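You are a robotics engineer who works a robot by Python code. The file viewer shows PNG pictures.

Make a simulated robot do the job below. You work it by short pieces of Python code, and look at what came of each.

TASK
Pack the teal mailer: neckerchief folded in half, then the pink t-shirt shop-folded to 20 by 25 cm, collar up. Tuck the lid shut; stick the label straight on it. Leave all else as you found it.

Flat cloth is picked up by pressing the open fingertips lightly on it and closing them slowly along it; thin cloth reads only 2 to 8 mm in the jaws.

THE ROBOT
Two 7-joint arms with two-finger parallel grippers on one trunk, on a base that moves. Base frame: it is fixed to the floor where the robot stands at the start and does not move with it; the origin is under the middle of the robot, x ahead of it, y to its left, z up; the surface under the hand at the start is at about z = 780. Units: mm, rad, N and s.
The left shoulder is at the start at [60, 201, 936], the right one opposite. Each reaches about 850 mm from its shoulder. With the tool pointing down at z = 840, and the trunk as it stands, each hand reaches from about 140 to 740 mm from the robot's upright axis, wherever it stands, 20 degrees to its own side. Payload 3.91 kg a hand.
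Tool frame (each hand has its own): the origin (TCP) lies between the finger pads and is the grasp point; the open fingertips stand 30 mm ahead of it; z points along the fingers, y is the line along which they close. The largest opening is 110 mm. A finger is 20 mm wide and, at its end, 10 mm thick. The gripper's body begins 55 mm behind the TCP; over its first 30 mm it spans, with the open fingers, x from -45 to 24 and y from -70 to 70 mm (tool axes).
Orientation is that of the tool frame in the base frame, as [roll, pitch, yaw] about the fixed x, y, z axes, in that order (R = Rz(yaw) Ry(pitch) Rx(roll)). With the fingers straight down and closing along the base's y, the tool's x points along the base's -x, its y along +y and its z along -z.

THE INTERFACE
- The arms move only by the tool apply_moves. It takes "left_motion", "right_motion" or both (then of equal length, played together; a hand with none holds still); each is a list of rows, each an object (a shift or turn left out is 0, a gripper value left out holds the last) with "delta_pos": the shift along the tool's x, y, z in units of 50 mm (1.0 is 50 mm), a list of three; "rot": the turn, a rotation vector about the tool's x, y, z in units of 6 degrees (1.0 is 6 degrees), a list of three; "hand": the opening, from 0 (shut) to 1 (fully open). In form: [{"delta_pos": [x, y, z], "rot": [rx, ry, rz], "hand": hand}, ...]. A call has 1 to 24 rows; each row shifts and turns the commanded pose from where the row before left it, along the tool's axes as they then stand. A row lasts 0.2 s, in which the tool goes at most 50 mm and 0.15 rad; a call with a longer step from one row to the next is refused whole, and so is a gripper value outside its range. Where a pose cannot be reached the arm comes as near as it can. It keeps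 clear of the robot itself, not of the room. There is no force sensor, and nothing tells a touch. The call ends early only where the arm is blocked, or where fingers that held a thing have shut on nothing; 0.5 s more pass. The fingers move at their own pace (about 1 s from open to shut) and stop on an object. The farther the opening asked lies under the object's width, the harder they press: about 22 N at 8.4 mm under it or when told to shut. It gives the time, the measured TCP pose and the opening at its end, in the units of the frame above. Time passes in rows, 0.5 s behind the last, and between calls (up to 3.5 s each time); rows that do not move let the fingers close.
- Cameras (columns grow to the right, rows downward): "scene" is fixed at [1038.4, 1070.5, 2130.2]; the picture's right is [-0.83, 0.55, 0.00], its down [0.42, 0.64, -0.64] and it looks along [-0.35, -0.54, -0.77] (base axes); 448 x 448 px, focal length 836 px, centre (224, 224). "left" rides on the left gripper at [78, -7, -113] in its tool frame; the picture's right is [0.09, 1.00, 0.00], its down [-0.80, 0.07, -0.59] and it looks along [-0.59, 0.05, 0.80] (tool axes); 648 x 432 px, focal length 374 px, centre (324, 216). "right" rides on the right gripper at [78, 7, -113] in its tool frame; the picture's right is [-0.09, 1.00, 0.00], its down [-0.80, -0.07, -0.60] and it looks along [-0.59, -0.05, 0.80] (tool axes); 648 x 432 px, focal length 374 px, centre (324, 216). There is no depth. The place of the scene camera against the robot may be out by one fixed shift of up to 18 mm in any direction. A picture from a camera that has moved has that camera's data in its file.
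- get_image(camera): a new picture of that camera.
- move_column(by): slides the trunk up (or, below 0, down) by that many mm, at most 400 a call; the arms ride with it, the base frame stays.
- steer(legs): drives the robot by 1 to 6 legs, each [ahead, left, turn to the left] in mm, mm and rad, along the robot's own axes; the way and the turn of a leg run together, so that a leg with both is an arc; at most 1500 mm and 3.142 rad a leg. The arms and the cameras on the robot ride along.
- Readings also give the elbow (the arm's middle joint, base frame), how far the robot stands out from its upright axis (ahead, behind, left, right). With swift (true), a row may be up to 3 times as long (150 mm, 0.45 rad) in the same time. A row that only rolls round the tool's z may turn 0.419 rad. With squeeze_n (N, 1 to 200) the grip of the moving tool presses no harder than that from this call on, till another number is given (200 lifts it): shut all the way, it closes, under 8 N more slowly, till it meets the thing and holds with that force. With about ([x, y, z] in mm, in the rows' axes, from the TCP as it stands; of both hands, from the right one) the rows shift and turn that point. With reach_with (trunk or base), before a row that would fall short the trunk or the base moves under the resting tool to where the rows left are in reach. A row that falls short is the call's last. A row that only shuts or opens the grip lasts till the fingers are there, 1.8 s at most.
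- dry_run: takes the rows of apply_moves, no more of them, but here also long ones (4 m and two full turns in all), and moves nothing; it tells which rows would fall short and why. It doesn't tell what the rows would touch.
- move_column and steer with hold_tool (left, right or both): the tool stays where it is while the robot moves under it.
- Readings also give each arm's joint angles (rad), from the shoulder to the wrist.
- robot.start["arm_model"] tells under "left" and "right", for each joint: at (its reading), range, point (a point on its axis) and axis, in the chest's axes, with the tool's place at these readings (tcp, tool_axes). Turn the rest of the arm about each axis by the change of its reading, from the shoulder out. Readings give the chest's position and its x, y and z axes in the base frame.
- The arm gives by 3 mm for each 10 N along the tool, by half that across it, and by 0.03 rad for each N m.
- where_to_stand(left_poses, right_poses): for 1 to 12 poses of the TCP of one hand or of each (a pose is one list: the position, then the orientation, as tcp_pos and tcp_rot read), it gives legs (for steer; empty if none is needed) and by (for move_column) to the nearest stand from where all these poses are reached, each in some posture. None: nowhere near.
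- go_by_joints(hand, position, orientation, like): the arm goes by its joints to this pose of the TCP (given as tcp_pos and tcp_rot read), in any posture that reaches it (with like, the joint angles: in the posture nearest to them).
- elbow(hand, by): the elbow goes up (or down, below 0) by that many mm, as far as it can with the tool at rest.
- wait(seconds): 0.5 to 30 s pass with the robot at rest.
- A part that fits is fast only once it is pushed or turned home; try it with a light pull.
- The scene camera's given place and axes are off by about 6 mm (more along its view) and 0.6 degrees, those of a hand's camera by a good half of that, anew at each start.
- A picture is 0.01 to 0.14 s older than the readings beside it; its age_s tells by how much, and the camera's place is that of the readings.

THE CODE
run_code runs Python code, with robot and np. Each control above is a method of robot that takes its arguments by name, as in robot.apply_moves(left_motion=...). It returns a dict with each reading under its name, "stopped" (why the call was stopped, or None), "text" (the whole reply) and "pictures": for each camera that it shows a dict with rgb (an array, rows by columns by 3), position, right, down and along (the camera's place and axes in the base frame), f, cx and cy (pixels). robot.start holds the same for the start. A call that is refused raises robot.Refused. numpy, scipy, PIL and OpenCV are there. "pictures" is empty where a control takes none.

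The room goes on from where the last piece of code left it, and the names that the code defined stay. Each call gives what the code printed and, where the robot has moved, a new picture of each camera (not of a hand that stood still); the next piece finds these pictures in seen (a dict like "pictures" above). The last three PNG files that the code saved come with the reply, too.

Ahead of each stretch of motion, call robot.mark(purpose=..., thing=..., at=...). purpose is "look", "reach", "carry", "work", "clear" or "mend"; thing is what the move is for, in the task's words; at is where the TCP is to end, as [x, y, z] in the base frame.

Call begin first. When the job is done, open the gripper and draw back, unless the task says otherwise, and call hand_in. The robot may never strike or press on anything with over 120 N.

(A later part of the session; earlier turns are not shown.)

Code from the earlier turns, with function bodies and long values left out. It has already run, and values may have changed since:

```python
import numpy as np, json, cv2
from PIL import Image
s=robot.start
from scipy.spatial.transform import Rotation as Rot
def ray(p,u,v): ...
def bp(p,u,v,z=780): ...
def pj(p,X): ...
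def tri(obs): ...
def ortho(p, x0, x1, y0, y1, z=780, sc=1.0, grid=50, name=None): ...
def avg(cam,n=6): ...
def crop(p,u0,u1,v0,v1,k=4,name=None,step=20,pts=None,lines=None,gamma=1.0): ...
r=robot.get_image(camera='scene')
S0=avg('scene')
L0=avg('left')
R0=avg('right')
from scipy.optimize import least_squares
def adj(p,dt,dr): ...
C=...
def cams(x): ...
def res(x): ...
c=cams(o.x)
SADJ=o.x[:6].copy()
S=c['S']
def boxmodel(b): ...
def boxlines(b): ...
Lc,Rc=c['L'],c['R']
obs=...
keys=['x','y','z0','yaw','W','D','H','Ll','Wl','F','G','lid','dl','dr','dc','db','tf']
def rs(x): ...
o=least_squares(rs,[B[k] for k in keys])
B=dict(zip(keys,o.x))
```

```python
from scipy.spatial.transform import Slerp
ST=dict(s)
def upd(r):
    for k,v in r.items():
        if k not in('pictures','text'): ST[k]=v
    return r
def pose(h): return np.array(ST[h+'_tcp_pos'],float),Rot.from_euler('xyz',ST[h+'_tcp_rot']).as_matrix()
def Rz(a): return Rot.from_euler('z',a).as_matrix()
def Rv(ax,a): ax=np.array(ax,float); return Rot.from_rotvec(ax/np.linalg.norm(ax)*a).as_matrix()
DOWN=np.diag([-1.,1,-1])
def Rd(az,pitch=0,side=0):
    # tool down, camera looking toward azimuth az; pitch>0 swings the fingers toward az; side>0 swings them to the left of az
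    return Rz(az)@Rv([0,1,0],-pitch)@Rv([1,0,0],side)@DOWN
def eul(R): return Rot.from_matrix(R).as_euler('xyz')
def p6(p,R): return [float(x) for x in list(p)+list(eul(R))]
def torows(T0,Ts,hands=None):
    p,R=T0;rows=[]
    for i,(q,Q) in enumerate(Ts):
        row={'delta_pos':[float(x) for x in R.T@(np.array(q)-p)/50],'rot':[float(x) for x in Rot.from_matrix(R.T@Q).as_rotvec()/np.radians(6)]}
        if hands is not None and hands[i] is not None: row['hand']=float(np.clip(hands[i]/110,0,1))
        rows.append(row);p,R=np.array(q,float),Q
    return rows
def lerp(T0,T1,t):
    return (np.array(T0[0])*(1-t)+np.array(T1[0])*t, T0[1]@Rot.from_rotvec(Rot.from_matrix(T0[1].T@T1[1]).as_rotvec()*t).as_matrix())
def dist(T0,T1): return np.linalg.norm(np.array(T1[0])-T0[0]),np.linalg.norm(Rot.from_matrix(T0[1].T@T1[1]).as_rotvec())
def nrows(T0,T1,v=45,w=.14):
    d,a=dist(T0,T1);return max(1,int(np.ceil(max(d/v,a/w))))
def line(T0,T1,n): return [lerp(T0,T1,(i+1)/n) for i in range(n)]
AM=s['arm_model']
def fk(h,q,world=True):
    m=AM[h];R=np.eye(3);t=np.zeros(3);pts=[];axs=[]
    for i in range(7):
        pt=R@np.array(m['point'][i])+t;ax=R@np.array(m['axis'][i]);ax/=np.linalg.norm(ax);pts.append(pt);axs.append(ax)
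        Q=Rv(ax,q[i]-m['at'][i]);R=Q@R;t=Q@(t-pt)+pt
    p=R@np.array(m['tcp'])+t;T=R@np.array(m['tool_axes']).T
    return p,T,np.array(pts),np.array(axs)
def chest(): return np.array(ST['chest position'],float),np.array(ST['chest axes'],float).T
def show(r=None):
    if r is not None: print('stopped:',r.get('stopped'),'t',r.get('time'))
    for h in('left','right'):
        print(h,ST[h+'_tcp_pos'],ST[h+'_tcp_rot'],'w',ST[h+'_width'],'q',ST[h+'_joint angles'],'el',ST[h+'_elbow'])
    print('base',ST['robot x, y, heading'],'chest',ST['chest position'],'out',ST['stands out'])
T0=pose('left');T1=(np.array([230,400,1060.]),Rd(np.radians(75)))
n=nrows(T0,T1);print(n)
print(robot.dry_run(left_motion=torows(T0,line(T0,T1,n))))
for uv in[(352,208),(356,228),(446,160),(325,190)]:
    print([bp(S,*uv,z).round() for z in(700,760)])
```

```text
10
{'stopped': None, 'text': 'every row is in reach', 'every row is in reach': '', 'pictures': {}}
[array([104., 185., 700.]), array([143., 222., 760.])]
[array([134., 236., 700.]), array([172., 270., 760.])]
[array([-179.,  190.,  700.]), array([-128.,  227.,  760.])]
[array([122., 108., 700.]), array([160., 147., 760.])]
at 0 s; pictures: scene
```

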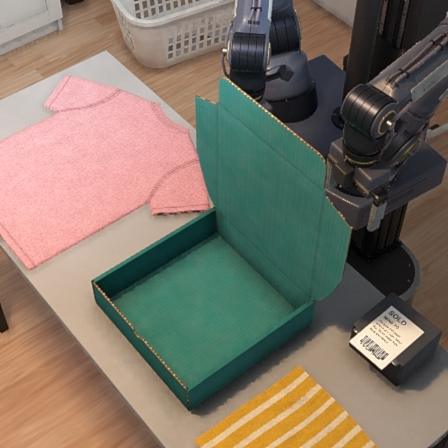

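```python
robot.mark(purpose="look",thing="way round the table to the mailer's open side",at=[230,420,1200])
r=upd(robot.move_column(by=120));show(r)
T0=pose('left');T1=(np.array([230,420,1200.]),Rd(np.radians(70),np.radians(12)))
n=nrows(T0,T1)
r=upd(robot.apply_moves(left_motion=torows(T0,line(T0,T1,n))));show(r)
L1=avg('left',4)
ortho(L1,-800,2000,200,2800,z=0,sc=.4,grid=200,name='a.png')
```

```text
stopped: None t 2.0
left [279.5, 347.1, 1125.9] [-3.14, -0.004, 3.138] w 110.0 q [0.23, -0.265, 0.031, 1.892, -0.337, 1.452, -0.173] el [-26.0, 294.0, 1369.0]
right [305.4, 45.8, 1052.9] [-3.138, -0.002, 3.142] w 110.0 q [-1.138, 0.469, -0.321, 1.81, -0.099, 1.148, 0.883] el [124.0, -174.0, 1387.0]
base [0.0, -1.0, 0.001] chest [0.9, 0.9, 1055.8] out [360.0, 290.0, 420.0, 290.0]
stopped: None t 4.3
left [228.9, 418.9, 1201.5] [-3.136, 0.213, -1.911] w 110.0 q [0.534, -0.44, 0.122, 1.749, -0.41, 1.52, 0.756] el [-64.0, 237.0, 1368.0]
right [305.2, 45.6, 1053.9] [-3.138, -0.002, 3.142] w 110.0 q [-1.138, 0.468, -0.321, 1.808, -0.099, 1.152, 0.883] el [124.0, -175.0, 1387.0]
base [0.0, -1.0, 0.001] chest [0.6, 0.8, 1055.8] out [360.0, 290.0, 460.0, 290.0]
at 4 s; pictures: scene, right, left, a.png
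```

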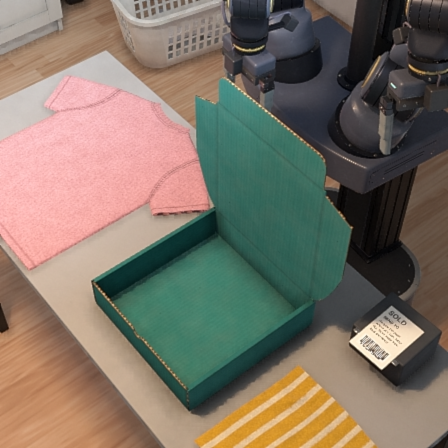

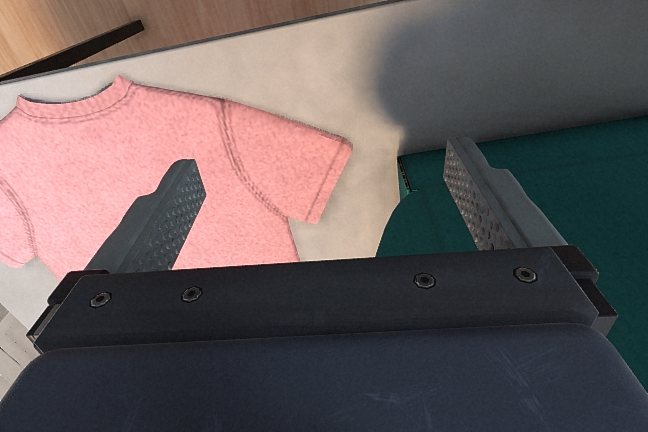

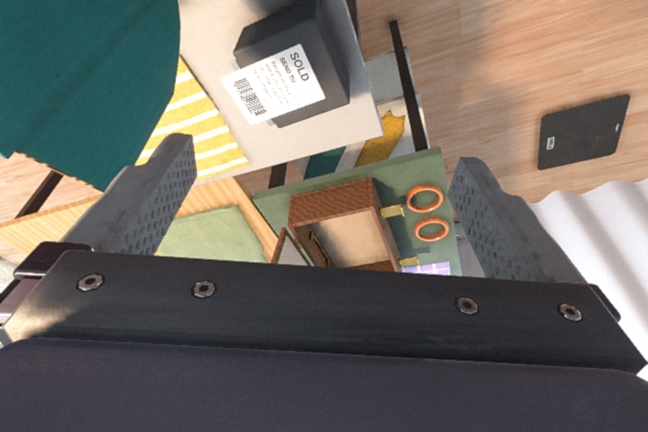

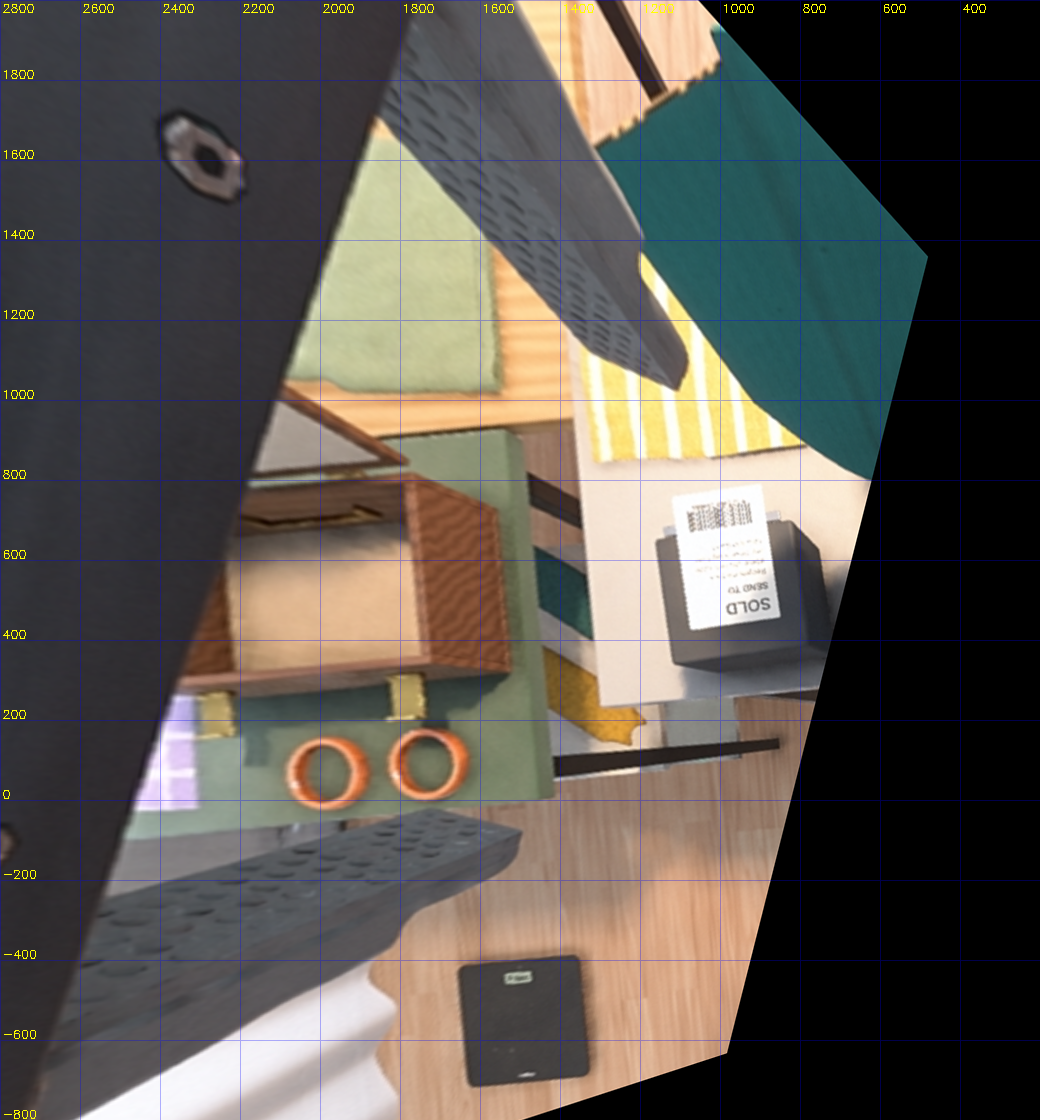

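```python
robot.mark(purpose="look",thing="way round the table's right end",at=[340,-230,1220])
T0=pose('right');T1=(np.array([340,-230,1220.]),Rd(np.radians(-48),np.radians(17)))
n=nrows(T0,T1)
rows=torows(T0,line(T0,T1,n))
print(robot.dry_run(right_motion=rows)['text'])
r=upd(robot.apply_moves(right_motion=rows));show(r)
R1=avg('right',4)
ortho(R1,-600,2400,-2400,800,z=0,sc=.35,grid=200,name='a.png')
ortho(S,-1000,1200,-2200,400,z=0,sc=.35,grid=200,name='b.png')
```

```text
every row is in reach
stopped: None t 6.6
left [229.0, 418.1, 1201.6] [-3.138, 0.213, -1.92] w 110.0 q [0.532, -0.44, 0.122, 1.749, -0.41, 1.522, 0.75] el [-64.0, 238.0, 1368.0]
right [338.6, -232.1, 1220.0] [3.136, 0.295, 2.299] w 110.0 q [-1.079, -0.133, -0.487, 1.691, -0.649, 1.7, 1.363] el [39.0, -353.0, 1357.0]
base [0.0, -1.0, 0.001] chest [0.4, 0.1, 1055.8] out [400.0, 290.0, 460.0, 430.0]
at 7 s; pictures: scene, right, a.png, b.png
```

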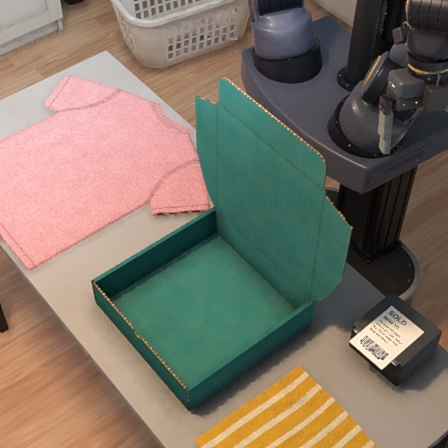

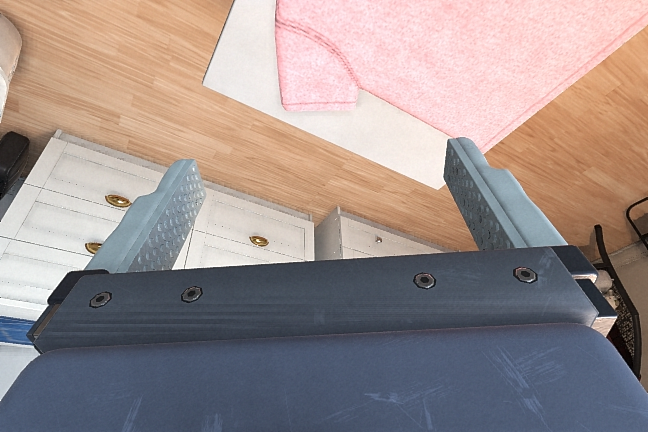

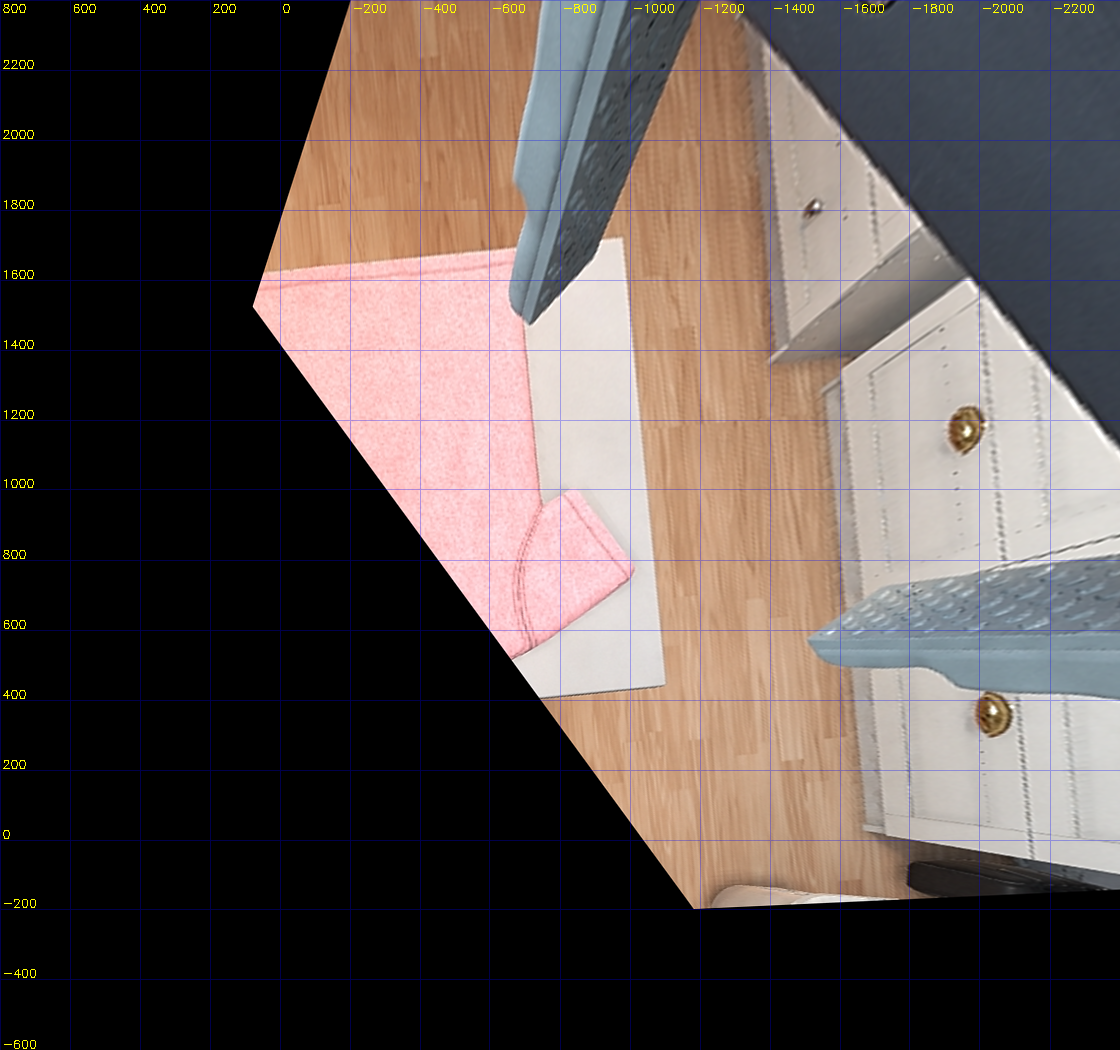

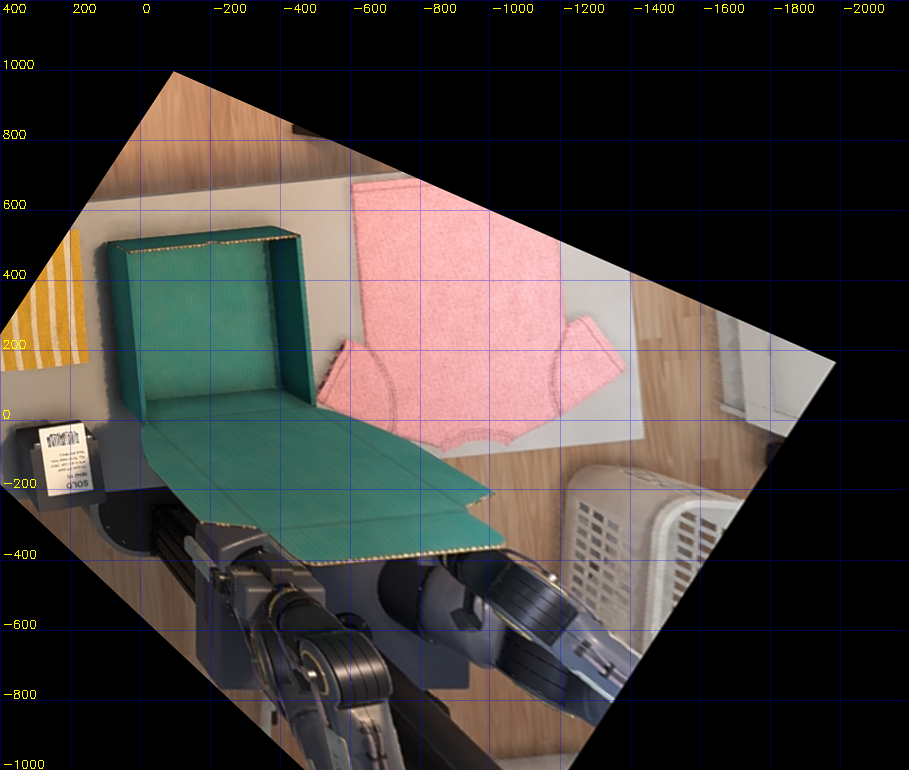

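```python
def leg(P,Q):
    th=(Q[2]-P[2]+np.pi)%(2*np.pi)-np.pi
    d=Rz(-P[2])[:2,:2]@(np.array(Q[:2])-P[:2])
    if abs(th)>1e-4:
        V=np.array([[np.sin(th),-(1-np.cos(th))],[1-np.cos(th),np.sin(th)]])/th; d=np.linalg.solve(V,d)
    return [float(d[0]),float(d[1]),float(th)]
def legs(Ps):
    P=np.array(ST['robot x, y, heading'],float);o=[]
    for Q in Ps: o.append(leg(P,np.array(Q,float)));P=np.array(Q,float)
    return o
print(bp(R1,203,84,779),bp(R1,438,189,779))
TH=.092
C1=np.array([344,-525.]);C2=np.array([862,-478.])
def around(Cc,h,rad=370): return [Cc[0]-rad*np.cos(h),Cc[1]-rad*np.sin(h),h]
Ps=[around(C1,TH),around(C1,TH+np.pi/4)]
print(Ps,legs(Ps))
robot.mark(purpose="reach",thing="neckerchief, by way of the mailer's open side",at=[700,520,900])
r=upd(robot.steer(legs=legs(Ps)));show(r)
```

```text
[ 342.02800304 -530.0467539   779.        ] [ 855.17129865 -480.27625903  779.        ]
[[np.float64(-24.43526412759462), np.float64(-558.9920012242521), 0.092], [np.float64(107.5129008788912), np.float64(-809.5590482646489), 0.8773981633974482]] [[-50.36350557333756, -556.444997296251, 0.09100000000000019], [5.724626139187263e-14, -290.59732045705573, 0.7853981633974483]]
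stopped: None t 12.2
left [-66.4, -373.4, 1201.6] [-3.138, 0.213, -1.049] w 110.0 q [0.532, -0.438, 0.12, 1.747, -0.412, 1.522, 0.749] el [-117.0, -714.0, 1369.0]
right [501.6, -708.2, 1219.5] [3.136, 0.297, -3.112] w 110.0 q [-1.079, -0.129, -0.489, 1.691, -0.648, 1.698, 1.361] el [401.0, -1015.0, 1358.0]
base [106.7, -819.2, 0.868] chest [106.2, -818.1, 1055.8] out [400.0, 290.0, 460.0, 430.0]
at 12 s; pictures: scene, right, left
```

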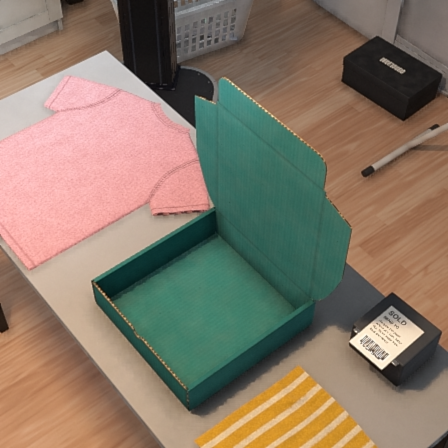

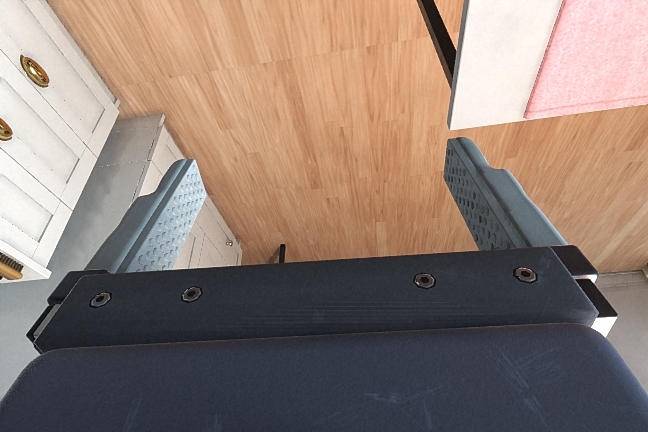

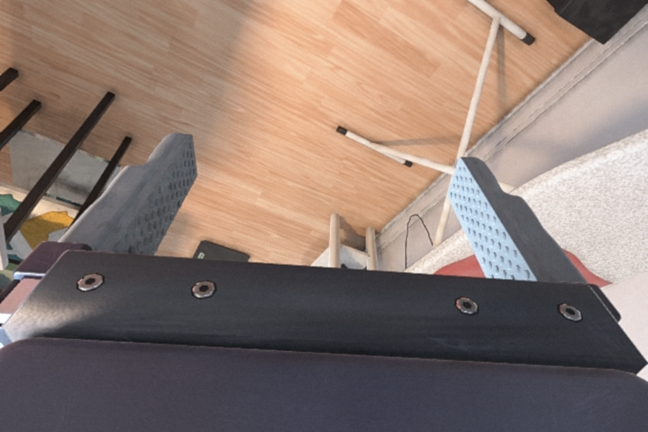

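```python
R2=avg('right',3);S1=avg('scene',8);S1=adj(S1,SADJ[:3],SADJ[3:])
ortho(R2,400,2600,-1800,1000,z=0,sc=.35,grid=200,name='a.png')
ortho(L1,0,1400,300,1300,z=778,sc=.8,grid=100,name='b.png')
print(bp(R2,449,130,779))
```

```text
[ 859.34902069 -484.15828055  779.        ]
at 12 s; pictures: a.png, b.png
```

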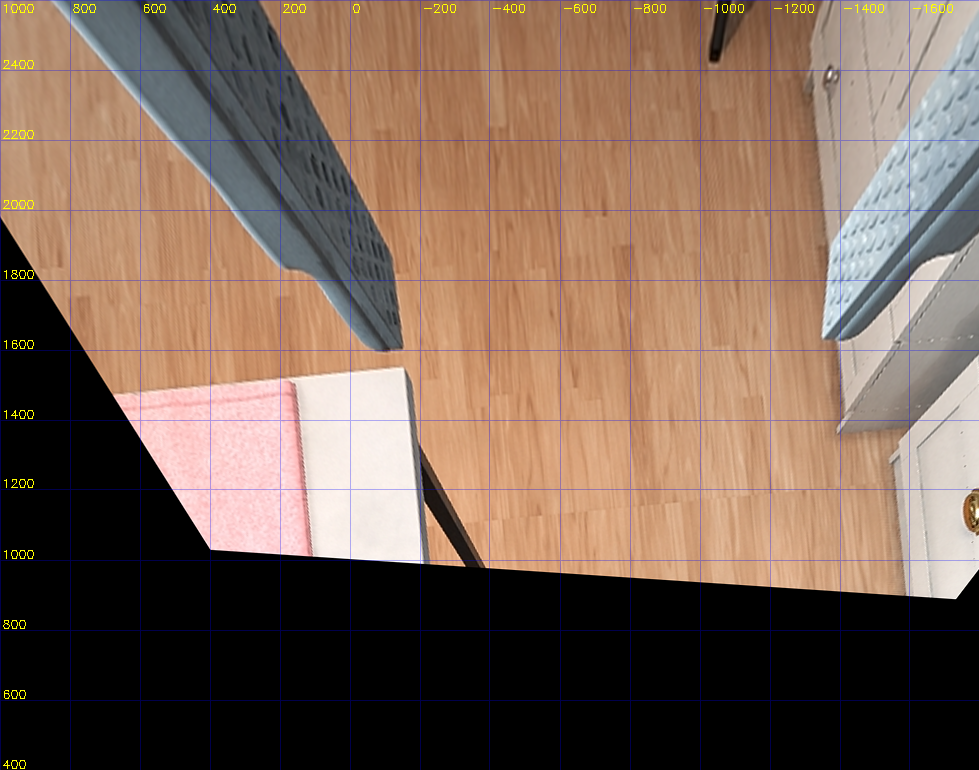

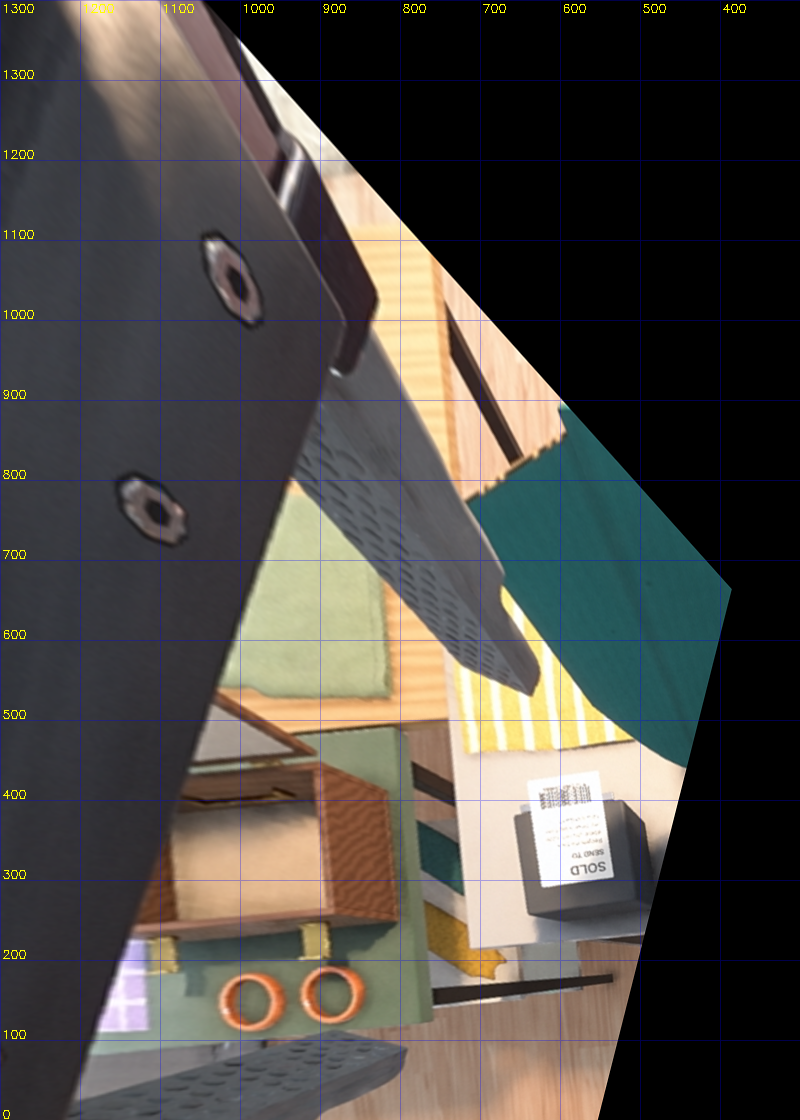

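```python
C2=np.array([858,-482.])
Ps=[around(C1,TH+np.pi/2),around(C2,TH+np.pi/2),around(C2,TH+np.pi/2+.5)]
r=upd(robot.steer(legs=legs(Ps)));show(r)
R3=avg('right',3)
ortho(R3,400,2600,-800,2000,z=0,sc=.35,grid=200,name='a.png')
```

```text
stopped: None t 18.8
left [588.2, -828.5, 1201.2] [-3.138, 0.211, 0.253] w 110.0 q [0.532, -0.438, 0.12, 1.747, -0.412, 1.52, 0.749] el [903.0, -968.0, 1369.0]
right [1062.2, -370.5, 1219.7] [3.138, 0.297, -1.81] w 110.0 q [-1.079, -0.129, -0.487, 1.691, -0.648, 1.698, 1.361] el [1332.0, -549.0, 1358.0]
base [1064.7, -781.4, 2.172] chest [1062.9, -780.6, 1055.8] out [400.0, 290.0, 460.0, 430.0]
at 19 s; pictures: scene, right, left, a.png
```

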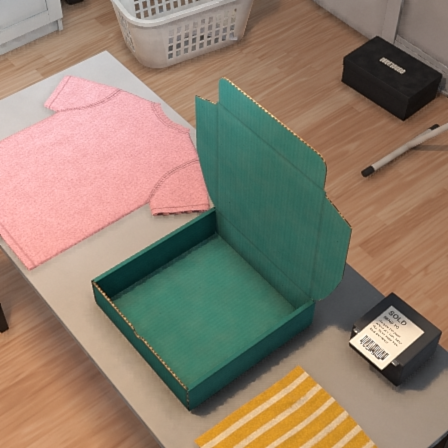

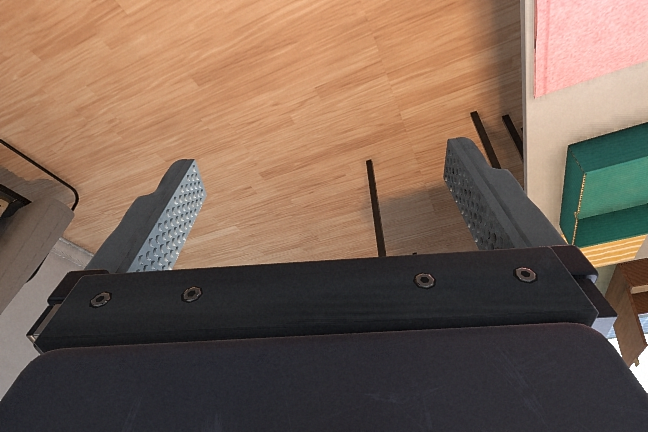

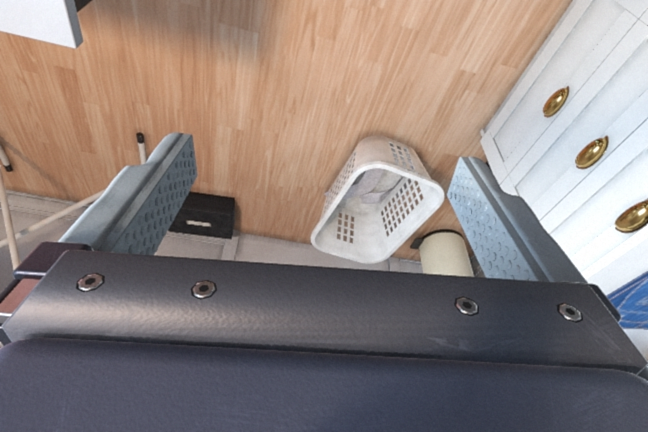

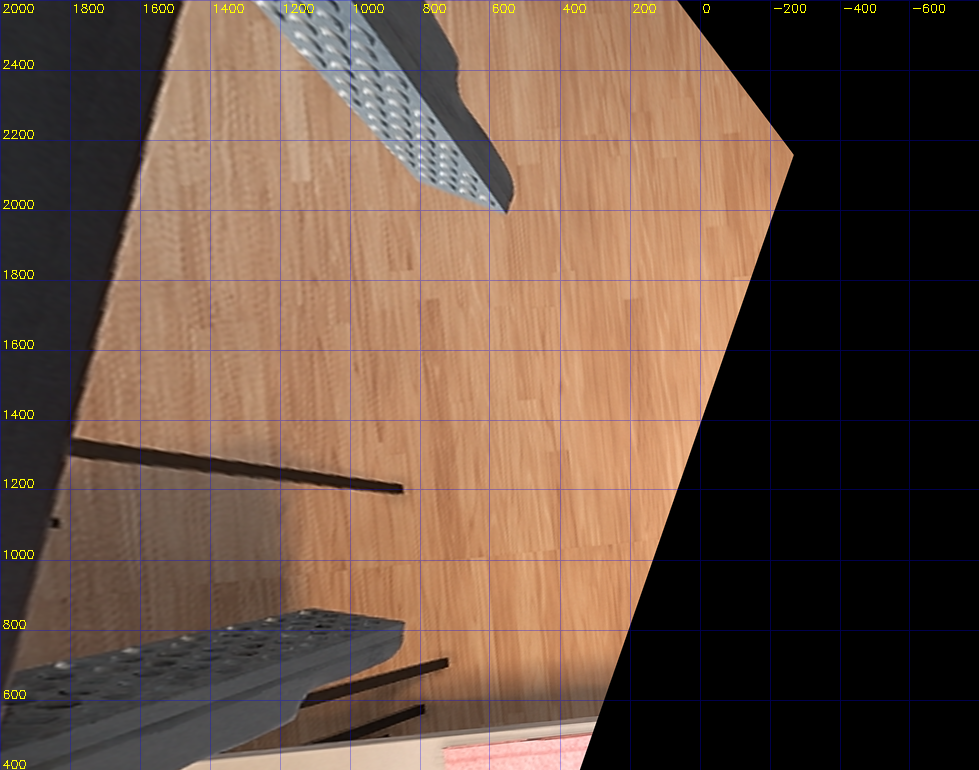

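```python
U=np.array([np.cos(TH),np.sin(TH),0]);V=np.array([-np.sin(TH),np.cos(TH),0]);Z=np.array([0,0,1.])
HD=TH+np.pi
def stand(v,d=240):
    p=np.r_[C2,0]+V*v+U*d; return [p[0],p[1],HD]
Ps=[around(C2,HD),stand(910)]
print(Ps,legs(Ps))
r=upd(robot.steer(legs=legs(Ps)));show(r)
```

```text
[[np.float64(1226.4352641275946), np.float64(-448.00799877574786), 3.233592653589793], [np.float64(1013.3830872339278), np.float64(446.2004612160315), 3.233592653589793]] [[-5.003072141573794, -388.5090393061558, 1.061592653589793], [129.99999999999991, -909.9999999999999, 0.0]]
stopped: None t 26.2
left [820.8, 14.0, 1202.0] [-3.138, 0.213, 1.314] w 110.0 q [0.532, -0.438, 0.12, 1.747, -0.412, 1.52, 0.75] el [1096.0, 219.0, 1369.0]
right [652.0, 651.5, 1219.3] [3.136, 0.295, -0.751] w 110.0 q [-1.079, -0.129, -0.489, 1.691, -0.648, 1.698, 1.361] el [940.0, 798.0, 1358.0]
base [1009.5, 449.4, -3.054] chest [1010.5, 451.5, 1055.8] out [400.0, 290.0, 460.0, 430.0]
at 26 s; pictures: scene, right, left
```

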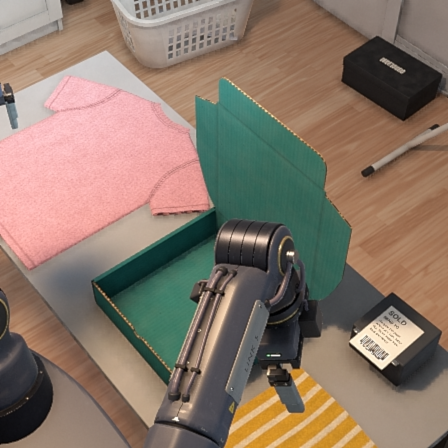

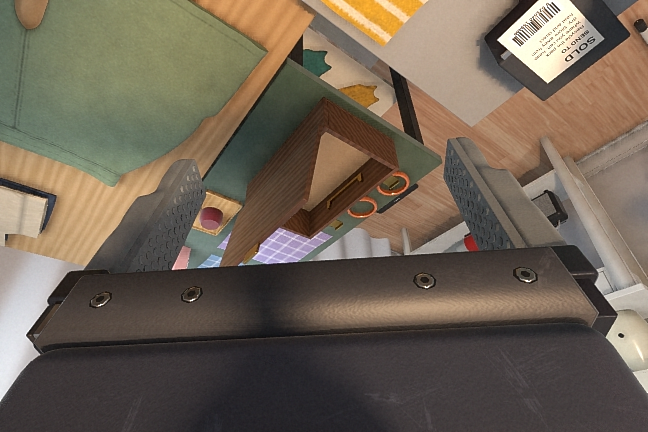

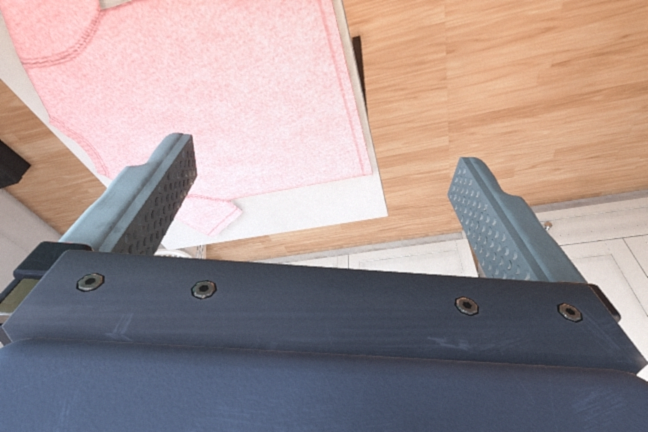

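```python
CMD={'left':pose('left'),'right':pose('right')}
def ease(n):
    if n<=3: return np.arange(1,n+1)/n
    w=np.ones(n);w[0]=w[-1]=.5
    return np.cumsum(w)/w.sum()
def seg(T0,T1,n): return [lerp(T0,T1,t) for t in ease(n)]
def run(L=None,R=None,hl=None,hr=None,dry=False,frm='meas',quiet=False,**kw):
    # L,R: lists of absolute poses (one per row); hl,hr: opening in mm (one value or list)
    n=len(L if L is not None else R);r=None
    ex=lambda h: h if isinstance(h,(list,tuple,np.ndarray)) else [h]*n
    hl,hr=ex(hl),ex(hr)
    k=int(np.ceil(n/24));cuts=[round(i*n/k) for i in range(k+1)]
    if dry:
        a={};idx=np.unique(np.linspace(0,n-1,min(n,24)).round().astype(int))
        for h,Ts in(('left',L),('right',R)):
            if Ts is not None: a[h+'_motion']=torows(pose(h),[Ts[i] for i in idx])
        t=robot.dry_run(**a)['text'];print(t);return t=='every row is in reach'
    for i0,i1 in zip(cuts[:-1],cuts[1:]):
        a={}
        for h,Ts,hh in(('left',L,hl),('right',R,hr)):
            if Ts is not None:
                a[h+'_motion']=torows(pose(h) if frm=='meas' else CMD[h],Ts[i0:i1],hh[i0:i1])
        r=upd(robot.apply_moves(**a,**kw))
        for h,Ts in(('left',L),('right',R)):
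            if Ts is not None: CMD[h]=Ts[i1-1]
        if r.get('stopped'): print('STOP',r['text']);break
    if not quiet:
        show(r)
        for h,Ts in(('left',L),('right',R)):
            if Ts is not None: print(h,'err',(pose(h)[0]-Ts[-1][0]).round(1),round(dist(pose(h),Ts[-1])[1],3))
    return r
def plan(TL=None,TR=None,v=45,w=.135,n=None):
    if n is None:
        n=max(nrows(pose(h),T,v,w) for h,T in(('left',TL),('right',TR)) if T is not None); n+= n>=3
    return (seg(pose('left'),TL,n) if TL is not None else None),(seg(pose('right'),TR,n) if TR is not None else None)
ZT=779.
NC=np.array([591,608,0.])
RL=Rd(HD-np.pi/2);RR=Rd(HD+np.pi/2)
TL=(NC-V*95+Z*(ZT+170),RL);TR=(NC+V*95+Z*(ZT+170),RR)
L,R=plan(TL,TR);print(len(L))
if run(L,R,dry=True):
    robot.mark(purpose="reach",thing="neckerchief",at=[float(x) for x in TR[0]])
    r=run(L,R,44,44)
    L4=avg('left',4);R4=avg('right',4)
    a=ortho(L4,400,800,420,800,z=ZT+1,sc=2);b=ortho(R4,400,800,420,800,z=ZT+1,sc=2)
    Image.fromarray(np.hstack([a,b])).save('a.png')
```

```text
22
every row is in reach
stopped: None t 31.8
left [600.4, 512.5, 949.0] [3.142, -0.002, -1.48] w 43.6 q [-0.298, 0.991, 0.705, 1.548, -0.876, 1.234, -0.243] el [699.0, 234.0, 1258.0]
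right [582.8, 702.1, 949.8] [-3.142, 0.003, 1.66] w 43.8 q [-0.476, 0.4, -0.759, 1.946, -0.093, 0.815, -1.738] el [812.0, 685.0, 1369.0]
base [1009.6, 449.1, -3.054] chest [1009.0, 450.9, 1055.9] out [460.0, 290.0, 290.0, 390.0]
left err [ 0.7 -0.9  0. ] 0.002
right err [ 0.5 -0.5  0.8] 0.004
at 32 s; pictures: scene, right, left, a.png
```

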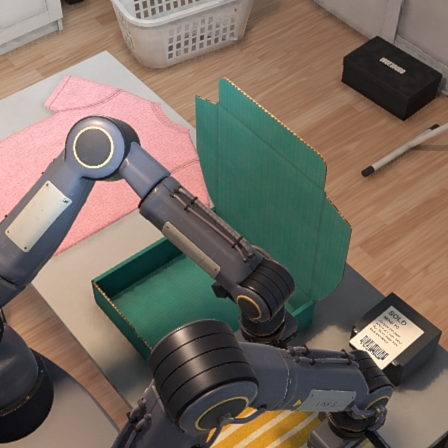

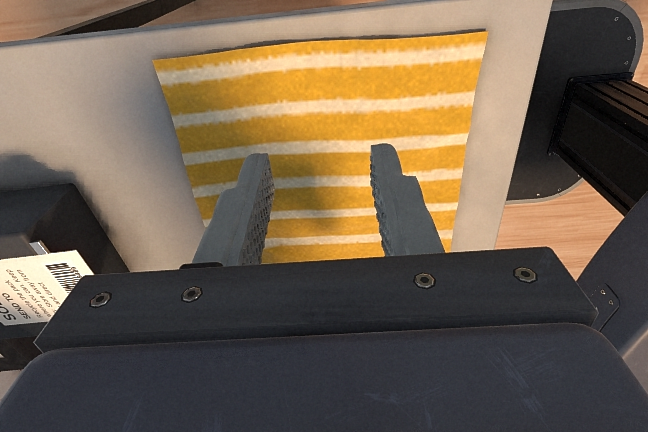

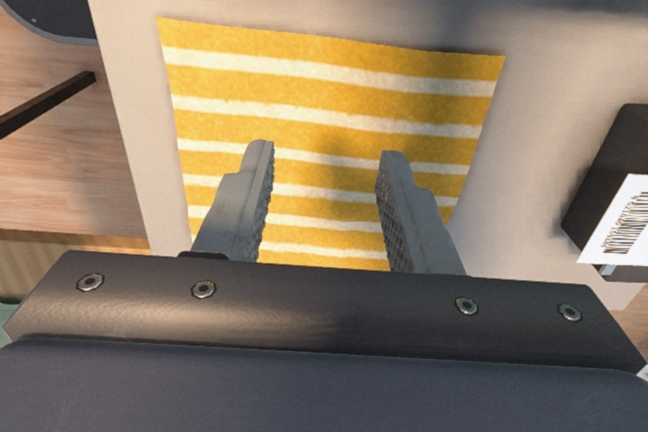

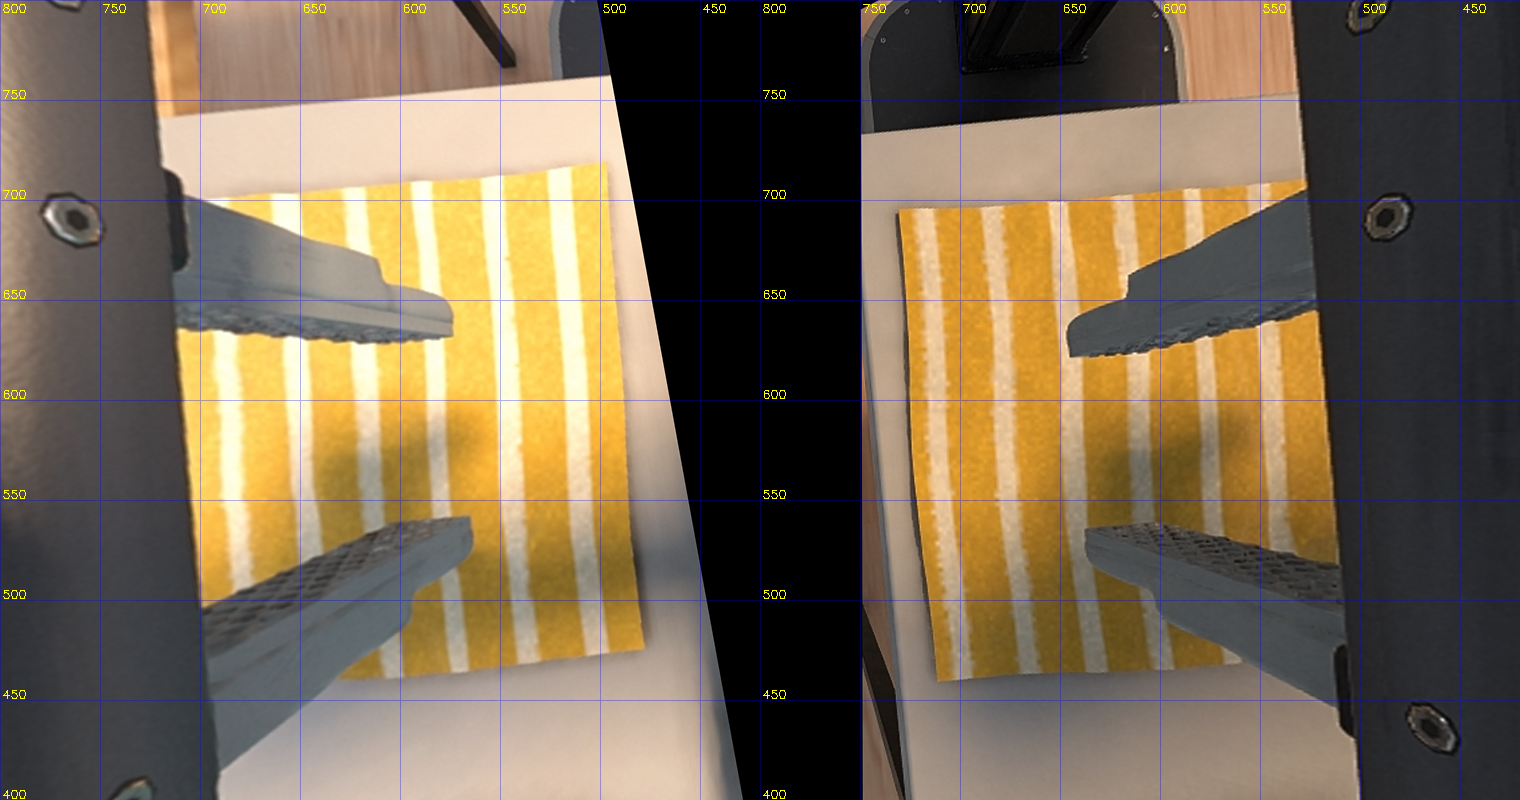

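```python
T4={'left':pose('left'),'right':pose('right')}
tp=lambda T,pts:[T[0]+T[1]@np.array(p,float) for p in pts]
crop(L4,130,648,0,300,3,'a.png',pts=tp(T4['left'],[(x,y,30) for x in(-10,10) for y in(-22,22)]))
crop(R4,0,520,0,340,3,'b.png',pts=tp(T4['right'],[(x,y,30) for x in(-10,10) for y in(-22,22)]))
crop(L1,120,440,0,200,4,'c.png')
```

```text
at 32 s; pictures: a.png, b.png, c.png
```

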